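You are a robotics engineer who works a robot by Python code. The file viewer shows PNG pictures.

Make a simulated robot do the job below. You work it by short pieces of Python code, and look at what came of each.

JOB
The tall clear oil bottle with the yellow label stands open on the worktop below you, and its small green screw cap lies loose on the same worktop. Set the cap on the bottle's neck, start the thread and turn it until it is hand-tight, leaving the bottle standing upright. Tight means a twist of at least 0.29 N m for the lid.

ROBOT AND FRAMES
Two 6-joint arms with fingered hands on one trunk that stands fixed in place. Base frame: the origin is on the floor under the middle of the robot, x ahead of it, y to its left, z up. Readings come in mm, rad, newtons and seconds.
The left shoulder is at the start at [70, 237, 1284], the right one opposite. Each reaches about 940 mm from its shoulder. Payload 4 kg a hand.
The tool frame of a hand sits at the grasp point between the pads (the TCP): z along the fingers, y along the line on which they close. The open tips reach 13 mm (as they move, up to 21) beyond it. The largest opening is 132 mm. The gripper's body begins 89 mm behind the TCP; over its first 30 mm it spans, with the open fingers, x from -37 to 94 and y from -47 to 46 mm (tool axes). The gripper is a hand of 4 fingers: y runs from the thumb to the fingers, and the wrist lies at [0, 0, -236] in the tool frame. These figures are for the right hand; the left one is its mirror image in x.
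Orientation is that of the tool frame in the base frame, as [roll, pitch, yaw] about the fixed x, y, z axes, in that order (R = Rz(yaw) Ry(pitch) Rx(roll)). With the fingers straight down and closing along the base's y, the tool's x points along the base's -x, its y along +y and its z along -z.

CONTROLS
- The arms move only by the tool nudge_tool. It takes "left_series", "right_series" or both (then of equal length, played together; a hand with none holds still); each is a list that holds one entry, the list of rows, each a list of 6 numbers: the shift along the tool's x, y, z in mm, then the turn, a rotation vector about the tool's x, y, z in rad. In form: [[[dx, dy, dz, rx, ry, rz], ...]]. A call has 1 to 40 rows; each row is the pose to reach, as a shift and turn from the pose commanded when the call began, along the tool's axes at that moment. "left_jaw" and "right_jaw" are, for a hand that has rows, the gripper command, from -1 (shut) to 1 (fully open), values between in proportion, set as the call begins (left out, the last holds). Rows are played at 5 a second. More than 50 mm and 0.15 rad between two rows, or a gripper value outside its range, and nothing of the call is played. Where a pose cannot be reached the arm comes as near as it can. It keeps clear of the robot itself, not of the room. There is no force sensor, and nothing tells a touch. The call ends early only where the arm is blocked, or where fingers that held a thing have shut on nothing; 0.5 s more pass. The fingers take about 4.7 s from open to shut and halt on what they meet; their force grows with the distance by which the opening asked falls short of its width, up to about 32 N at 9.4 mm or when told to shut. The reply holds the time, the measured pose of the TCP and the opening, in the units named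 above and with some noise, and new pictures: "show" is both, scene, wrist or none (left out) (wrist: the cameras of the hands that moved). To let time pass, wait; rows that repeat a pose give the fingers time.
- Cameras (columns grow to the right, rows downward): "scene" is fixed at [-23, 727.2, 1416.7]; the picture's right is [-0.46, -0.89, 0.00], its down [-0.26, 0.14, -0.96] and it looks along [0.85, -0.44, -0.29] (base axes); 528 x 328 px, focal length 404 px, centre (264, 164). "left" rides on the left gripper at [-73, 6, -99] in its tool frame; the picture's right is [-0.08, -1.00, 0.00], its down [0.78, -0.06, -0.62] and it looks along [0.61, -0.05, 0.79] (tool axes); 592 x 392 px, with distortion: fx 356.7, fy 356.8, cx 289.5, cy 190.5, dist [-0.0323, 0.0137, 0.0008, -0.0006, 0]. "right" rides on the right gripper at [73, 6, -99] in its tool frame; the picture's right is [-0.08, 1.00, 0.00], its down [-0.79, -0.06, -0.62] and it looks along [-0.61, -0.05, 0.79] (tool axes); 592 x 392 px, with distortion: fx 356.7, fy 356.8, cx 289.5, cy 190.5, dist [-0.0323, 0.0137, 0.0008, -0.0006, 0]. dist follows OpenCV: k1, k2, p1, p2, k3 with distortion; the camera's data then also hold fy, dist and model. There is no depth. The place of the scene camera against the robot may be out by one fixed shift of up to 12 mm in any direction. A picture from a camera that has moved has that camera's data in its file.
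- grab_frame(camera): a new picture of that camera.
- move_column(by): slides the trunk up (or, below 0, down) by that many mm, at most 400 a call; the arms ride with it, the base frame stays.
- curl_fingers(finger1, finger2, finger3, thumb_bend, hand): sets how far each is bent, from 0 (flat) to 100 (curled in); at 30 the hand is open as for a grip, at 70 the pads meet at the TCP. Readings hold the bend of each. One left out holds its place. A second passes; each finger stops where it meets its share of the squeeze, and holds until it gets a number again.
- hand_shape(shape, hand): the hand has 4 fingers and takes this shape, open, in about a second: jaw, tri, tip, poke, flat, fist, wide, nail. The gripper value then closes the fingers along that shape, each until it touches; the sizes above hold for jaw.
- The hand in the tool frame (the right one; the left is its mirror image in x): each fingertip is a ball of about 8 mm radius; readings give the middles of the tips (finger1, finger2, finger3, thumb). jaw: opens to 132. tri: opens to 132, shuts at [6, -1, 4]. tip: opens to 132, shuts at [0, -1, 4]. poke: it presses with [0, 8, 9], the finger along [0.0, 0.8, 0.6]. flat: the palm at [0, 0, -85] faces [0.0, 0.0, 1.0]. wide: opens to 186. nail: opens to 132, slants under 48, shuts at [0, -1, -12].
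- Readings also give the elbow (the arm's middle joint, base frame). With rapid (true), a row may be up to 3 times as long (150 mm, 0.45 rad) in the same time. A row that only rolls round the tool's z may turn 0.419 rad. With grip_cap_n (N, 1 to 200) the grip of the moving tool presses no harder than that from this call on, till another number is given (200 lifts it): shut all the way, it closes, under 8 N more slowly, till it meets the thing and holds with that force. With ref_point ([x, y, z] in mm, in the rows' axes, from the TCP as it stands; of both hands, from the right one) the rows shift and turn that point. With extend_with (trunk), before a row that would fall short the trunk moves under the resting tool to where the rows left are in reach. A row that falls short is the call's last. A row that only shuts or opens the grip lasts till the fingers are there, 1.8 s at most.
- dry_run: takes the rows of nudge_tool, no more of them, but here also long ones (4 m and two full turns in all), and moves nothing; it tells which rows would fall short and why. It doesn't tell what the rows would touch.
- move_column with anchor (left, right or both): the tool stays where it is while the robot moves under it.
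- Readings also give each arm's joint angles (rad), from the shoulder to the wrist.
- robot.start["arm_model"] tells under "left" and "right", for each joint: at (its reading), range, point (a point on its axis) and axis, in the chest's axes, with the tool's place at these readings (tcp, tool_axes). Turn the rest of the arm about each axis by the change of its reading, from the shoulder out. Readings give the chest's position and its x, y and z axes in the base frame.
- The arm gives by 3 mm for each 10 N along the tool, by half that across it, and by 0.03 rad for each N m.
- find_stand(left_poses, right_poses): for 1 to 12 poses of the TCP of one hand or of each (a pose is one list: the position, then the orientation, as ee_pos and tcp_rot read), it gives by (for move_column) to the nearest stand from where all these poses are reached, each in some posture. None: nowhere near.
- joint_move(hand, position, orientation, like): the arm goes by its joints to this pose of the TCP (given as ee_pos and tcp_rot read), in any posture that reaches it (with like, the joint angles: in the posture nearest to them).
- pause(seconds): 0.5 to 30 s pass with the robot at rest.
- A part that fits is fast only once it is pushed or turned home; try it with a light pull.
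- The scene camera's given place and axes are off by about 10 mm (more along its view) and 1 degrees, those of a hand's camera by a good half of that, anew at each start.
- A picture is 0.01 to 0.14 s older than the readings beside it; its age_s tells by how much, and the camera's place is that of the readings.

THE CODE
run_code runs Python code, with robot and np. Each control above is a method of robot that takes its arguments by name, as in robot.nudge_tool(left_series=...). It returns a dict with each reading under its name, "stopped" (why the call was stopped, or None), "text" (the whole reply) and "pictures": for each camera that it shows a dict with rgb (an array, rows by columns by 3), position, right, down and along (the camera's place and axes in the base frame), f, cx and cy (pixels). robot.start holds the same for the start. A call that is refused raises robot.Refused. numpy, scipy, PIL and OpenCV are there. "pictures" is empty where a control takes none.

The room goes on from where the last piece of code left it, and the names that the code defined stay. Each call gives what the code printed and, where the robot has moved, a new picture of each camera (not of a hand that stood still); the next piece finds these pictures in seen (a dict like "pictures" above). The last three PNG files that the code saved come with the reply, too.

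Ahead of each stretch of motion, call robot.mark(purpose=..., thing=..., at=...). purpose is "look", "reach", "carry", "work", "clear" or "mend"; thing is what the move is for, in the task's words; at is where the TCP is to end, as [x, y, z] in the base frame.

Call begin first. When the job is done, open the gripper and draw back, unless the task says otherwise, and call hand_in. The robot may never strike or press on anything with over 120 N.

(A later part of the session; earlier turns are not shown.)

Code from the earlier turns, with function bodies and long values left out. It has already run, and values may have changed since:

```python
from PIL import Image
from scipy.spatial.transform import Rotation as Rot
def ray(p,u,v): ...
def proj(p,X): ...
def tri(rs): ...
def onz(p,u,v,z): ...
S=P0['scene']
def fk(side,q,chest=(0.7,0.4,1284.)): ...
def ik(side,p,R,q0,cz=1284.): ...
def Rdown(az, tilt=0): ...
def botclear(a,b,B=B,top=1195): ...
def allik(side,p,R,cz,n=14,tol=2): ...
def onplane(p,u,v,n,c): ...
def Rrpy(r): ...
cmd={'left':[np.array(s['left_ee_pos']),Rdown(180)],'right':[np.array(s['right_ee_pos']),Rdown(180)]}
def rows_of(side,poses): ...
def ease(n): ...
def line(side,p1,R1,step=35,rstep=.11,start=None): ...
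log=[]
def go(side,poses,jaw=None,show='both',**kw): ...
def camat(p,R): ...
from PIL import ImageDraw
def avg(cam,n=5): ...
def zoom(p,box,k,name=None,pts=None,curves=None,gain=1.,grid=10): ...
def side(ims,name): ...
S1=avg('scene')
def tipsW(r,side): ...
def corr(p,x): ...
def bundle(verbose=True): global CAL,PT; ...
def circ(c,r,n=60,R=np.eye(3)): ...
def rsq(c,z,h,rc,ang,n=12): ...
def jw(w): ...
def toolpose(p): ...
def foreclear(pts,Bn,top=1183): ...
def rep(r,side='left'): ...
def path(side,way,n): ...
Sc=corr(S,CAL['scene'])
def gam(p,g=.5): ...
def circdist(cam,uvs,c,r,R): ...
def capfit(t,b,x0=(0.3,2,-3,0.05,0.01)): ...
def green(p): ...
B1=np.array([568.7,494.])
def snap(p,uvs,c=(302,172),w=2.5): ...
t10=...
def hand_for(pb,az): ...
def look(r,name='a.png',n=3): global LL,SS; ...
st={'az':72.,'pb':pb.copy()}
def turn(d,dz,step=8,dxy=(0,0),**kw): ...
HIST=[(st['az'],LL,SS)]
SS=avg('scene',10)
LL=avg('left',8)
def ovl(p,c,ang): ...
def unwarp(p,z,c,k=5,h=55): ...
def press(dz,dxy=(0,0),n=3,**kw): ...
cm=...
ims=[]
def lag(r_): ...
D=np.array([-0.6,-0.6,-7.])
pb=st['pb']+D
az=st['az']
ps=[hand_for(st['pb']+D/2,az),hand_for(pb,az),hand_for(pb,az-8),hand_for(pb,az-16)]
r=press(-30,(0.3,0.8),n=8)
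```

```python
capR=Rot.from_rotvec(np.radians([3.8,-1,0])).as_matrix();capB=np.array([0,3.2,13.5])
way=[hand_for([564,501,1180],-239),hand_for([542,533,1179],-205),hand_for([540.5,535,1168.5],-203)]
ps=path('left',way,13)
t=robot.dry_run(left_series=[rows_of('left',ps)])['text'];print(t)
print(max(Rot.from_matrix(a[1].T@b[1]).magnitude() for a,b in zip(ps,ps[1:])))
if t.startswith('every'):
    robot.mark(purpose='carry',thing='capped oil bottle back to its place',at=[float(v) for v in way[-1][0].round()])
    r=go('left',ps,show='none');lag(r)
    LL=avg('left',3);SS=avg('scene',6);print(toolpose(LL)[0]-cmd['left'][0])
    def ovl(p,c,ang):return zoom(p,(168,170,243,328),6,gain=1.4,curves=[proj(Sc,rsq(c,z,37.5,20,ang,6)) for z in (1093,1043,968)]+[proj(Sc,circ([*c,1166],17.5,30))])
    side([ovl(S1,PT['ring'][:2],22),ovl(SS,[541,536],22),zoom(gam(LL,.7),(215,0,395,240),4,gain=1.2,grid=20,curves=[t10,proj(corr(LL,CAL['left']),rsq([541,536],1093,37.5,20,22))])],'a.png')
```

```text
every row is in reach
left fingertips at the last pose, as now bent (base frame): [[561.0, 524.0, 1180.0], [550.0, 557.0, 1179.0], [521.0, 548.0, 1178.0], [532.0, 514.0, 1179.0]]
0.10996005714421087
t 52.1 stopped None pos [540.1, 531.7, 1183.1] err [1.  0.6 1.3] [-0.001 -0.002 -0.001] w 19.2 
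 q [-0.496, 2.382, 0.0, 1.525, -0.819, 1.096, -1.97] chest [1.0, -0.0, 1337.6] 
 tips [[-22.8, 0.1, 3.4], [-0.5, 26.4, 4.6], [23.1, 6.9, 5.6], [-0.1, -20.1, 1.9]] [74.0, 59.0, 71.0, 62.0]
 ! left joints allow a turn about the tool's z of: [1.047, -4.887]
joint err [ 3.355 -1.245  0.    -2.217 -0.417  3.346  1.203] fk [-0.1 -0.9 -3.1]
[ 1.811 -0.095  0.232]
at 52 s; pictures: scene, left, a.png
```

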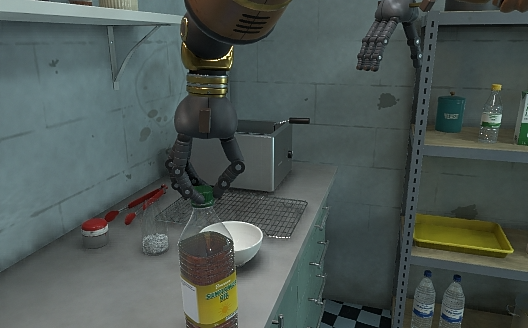

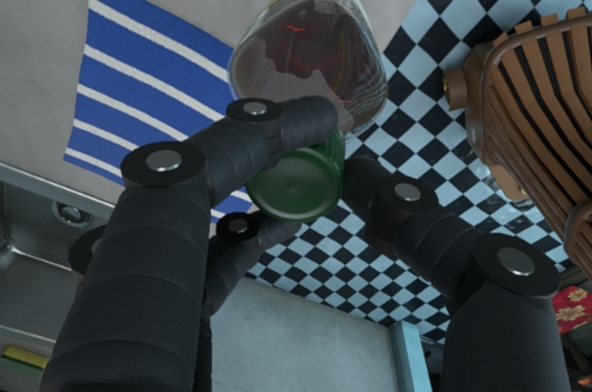

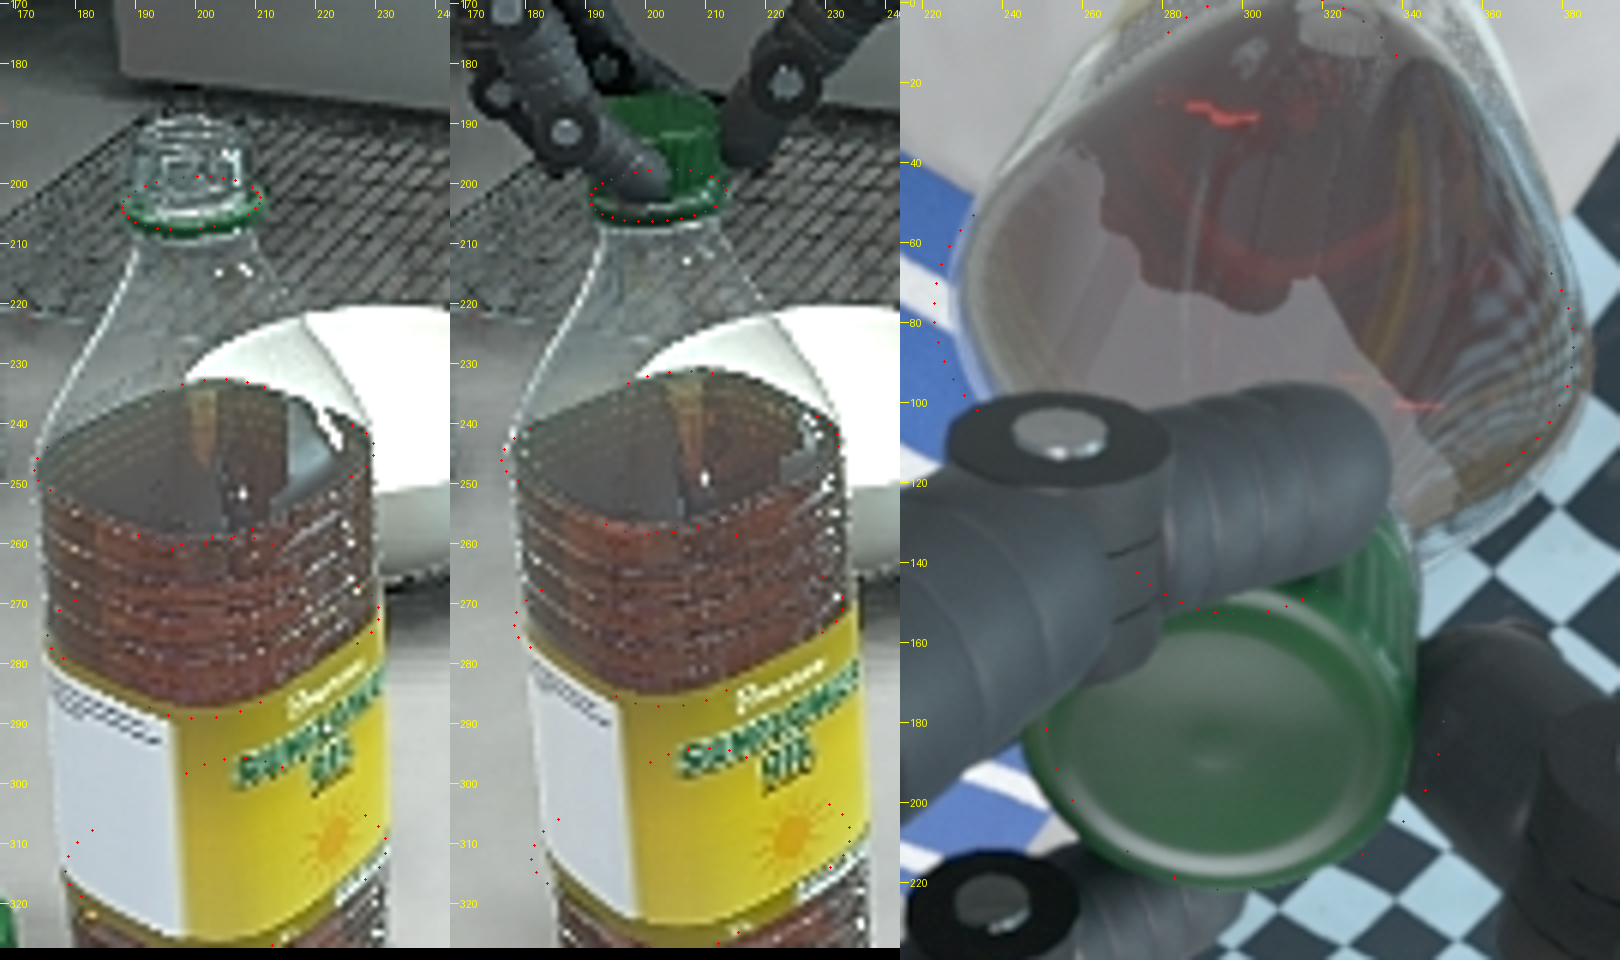

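```python
robot.mark(purpose='clear',thing='capped oil bottle',at=[420,480,1320])
p,R=cmd['left'];p=p+[-1.3,-3.2,0]
r=go('left',[(p,R)]*4,jaw=jw(75),show='both')
```

```text
t 53.5 stopped None pos [537.8, 529.3, 1182.9] err [-0.   1.4  1.1] [ 0.003 -0.003 -0.001] w 86.8 
 q [-0.494, 2.382, 0.0, 1.532, -0.819, 1.093, -1.967] chest [0.9, -0.0, 1337.6] 
 tips [[-23.4, 66.5, -0.2], [0.0, 59.0, 5.5], [23.2, 60.9, 1.1], [-0.5, -47.3, 3.1]] [35.0, 39.0, 38.0, 47.0]
 ! left joints allow a turn about the tool's z of: [1.047, -4.887]
at 54 s; pictures: scene, left
```

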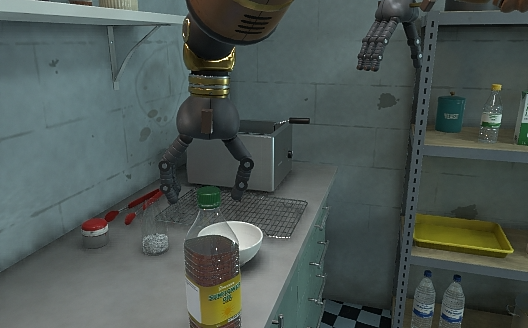

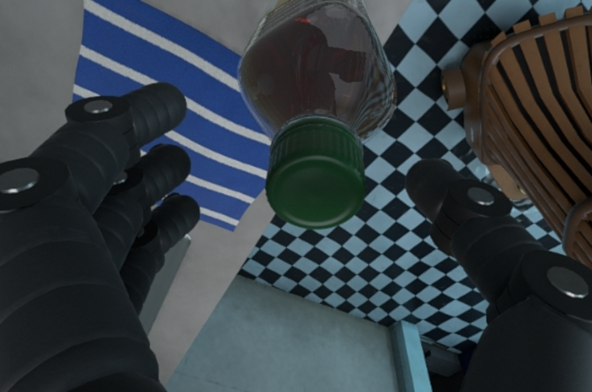

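```python
Lrel=avg('left',5)
ps=path('left',[([537,528,1245],R),([440,500,1325],Rdown(165))],9)
t=robot.dry_run(left_series=[rows_of('left',ps)])['text'];print(t)
if t.startswith('every'):
    r=go('left',ps,jaw=1,show='none')
    SS=avg('scene',8)
    g=green(SS)[202:210,190:225];c=onz(Sc,208.8,201.3,1166)[:2];print(c,'from edge',(c.sum()-960)/1.414)
    side([zoom(SS,(172,170,252,328),6,gain=1.4,curves=[proj(Sc,rsq(c,z,37.5,20,15,6)) for z in (1093,1043,968)]),zoom(gam(SS,.7),(188,178,230,220),14,gain=1.2),zoom(gam(Lrel,.6),(255,100,375,235),6,gain=1.3)],'a.png')
    side([Image.fromarray(S['rgb']).resize((924,574)),Image.fromarray(SS['rgb']).resize((924,574))],'b.png')
```

```text
every row is in reach
left fingertips at the last pose, as now bent (base frame): [[474.0, 539.0, 1320.0], [452.0, 545.0, 1320.0], [430.0, 551.0, 1320.0], [428.0, 455.0, 1322.0]]
t 56.6 stopped None pos [440.5, 499.9, 1324.8] err [ 0.5 -0.1 -0.2] [-0.001 -0.005 -0.004] w 131.7 
 q [0.026, 2.251, 0.0, 1.714, -0.892, 1.501, -1.717] chest [1.5, -0.4, 1337.6] 
 tips [[-22.3, 74.1, 5.3], [-0.3, 75.2, 5.5], [22.9, 74.2, 4.7], [0.0, -75.7, 4.1]] [30.0, 30.0, 30.0, 29.0]
 ! left joints allow a turn about the tool's z of: [1.222, -4.712]
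[538.796 525.939] from edge 74.06959138412891
at 57 s; pictures: scene, left, a.png, b.png
```

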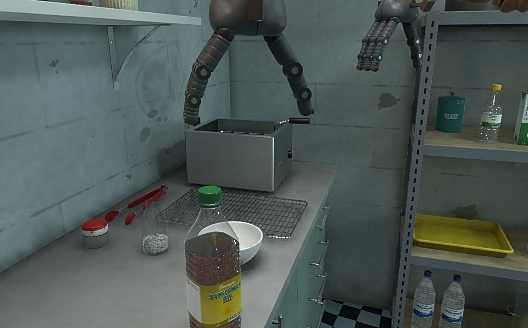

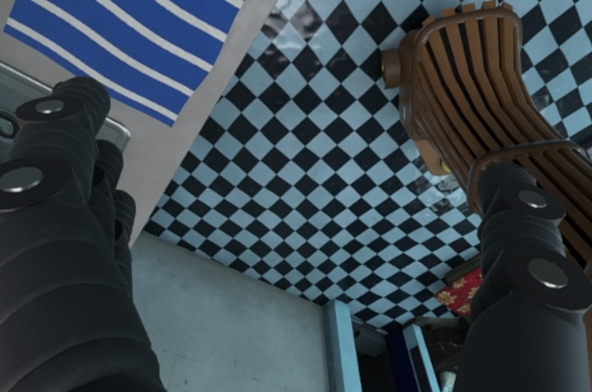

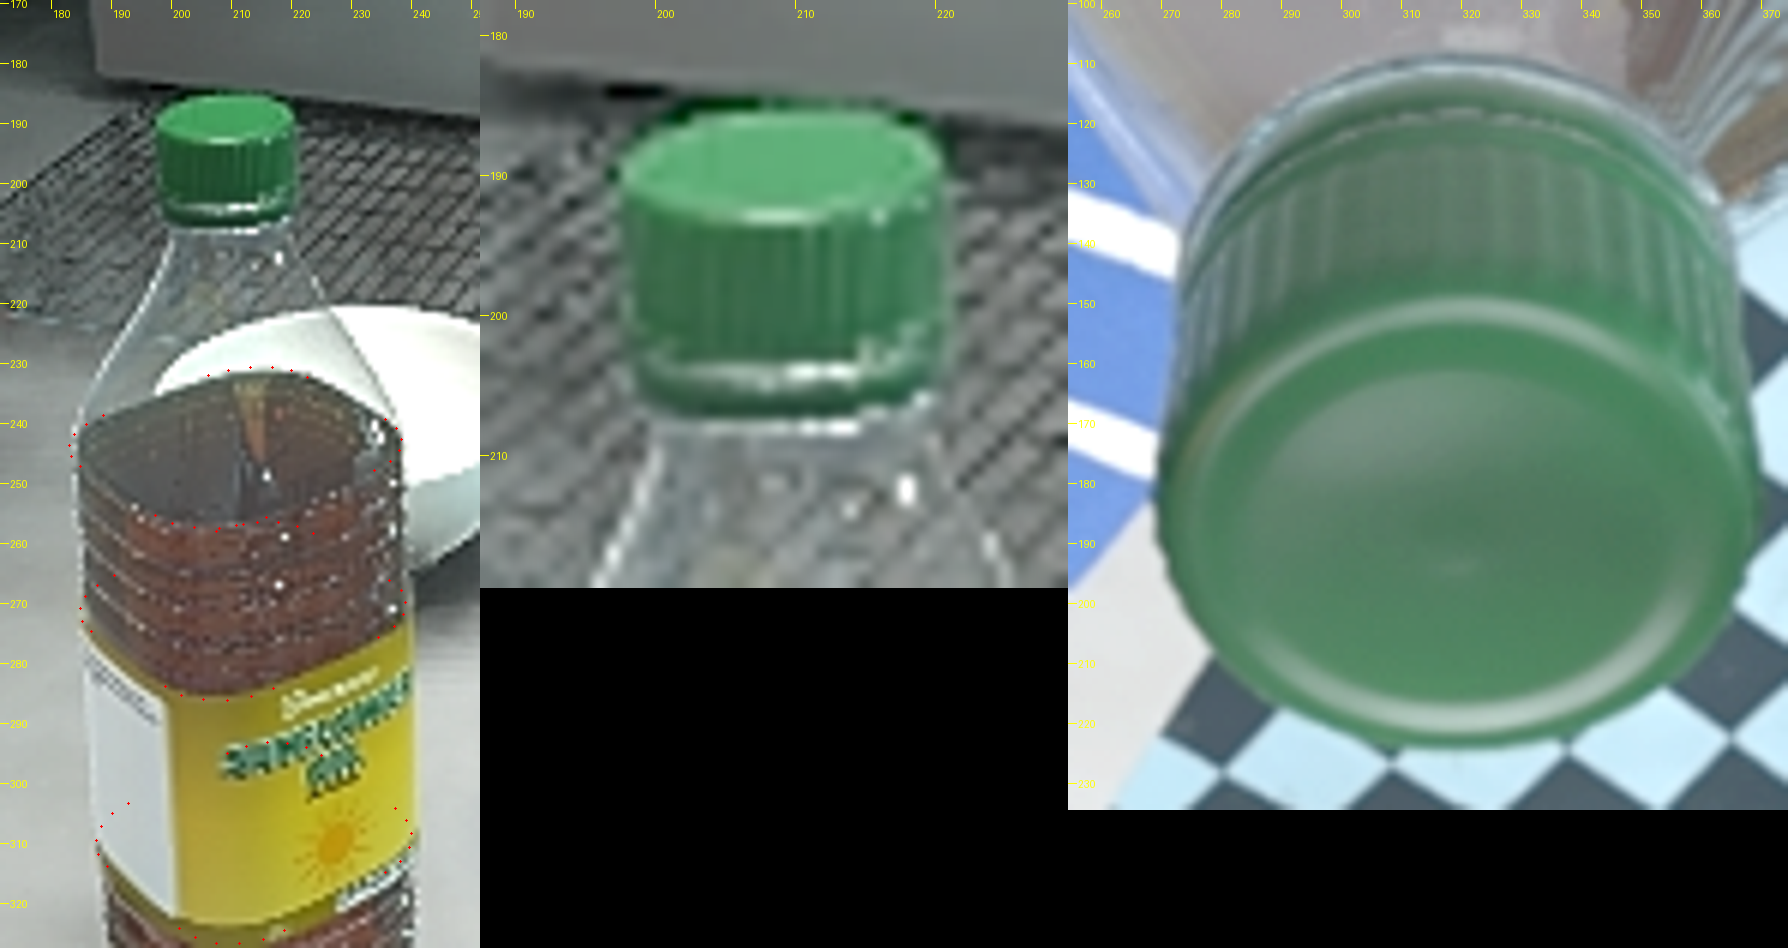

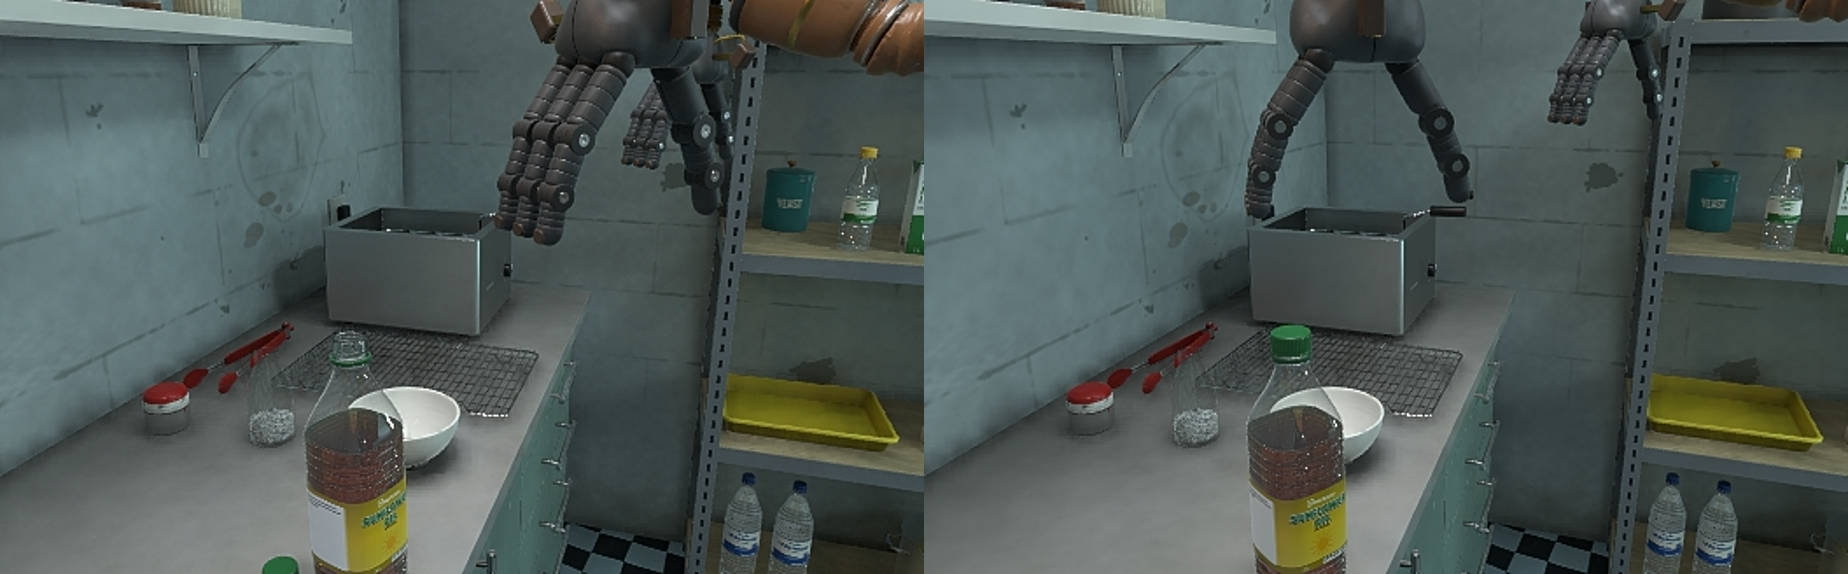

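Request:
hand_in()

```text
Handed in.
```

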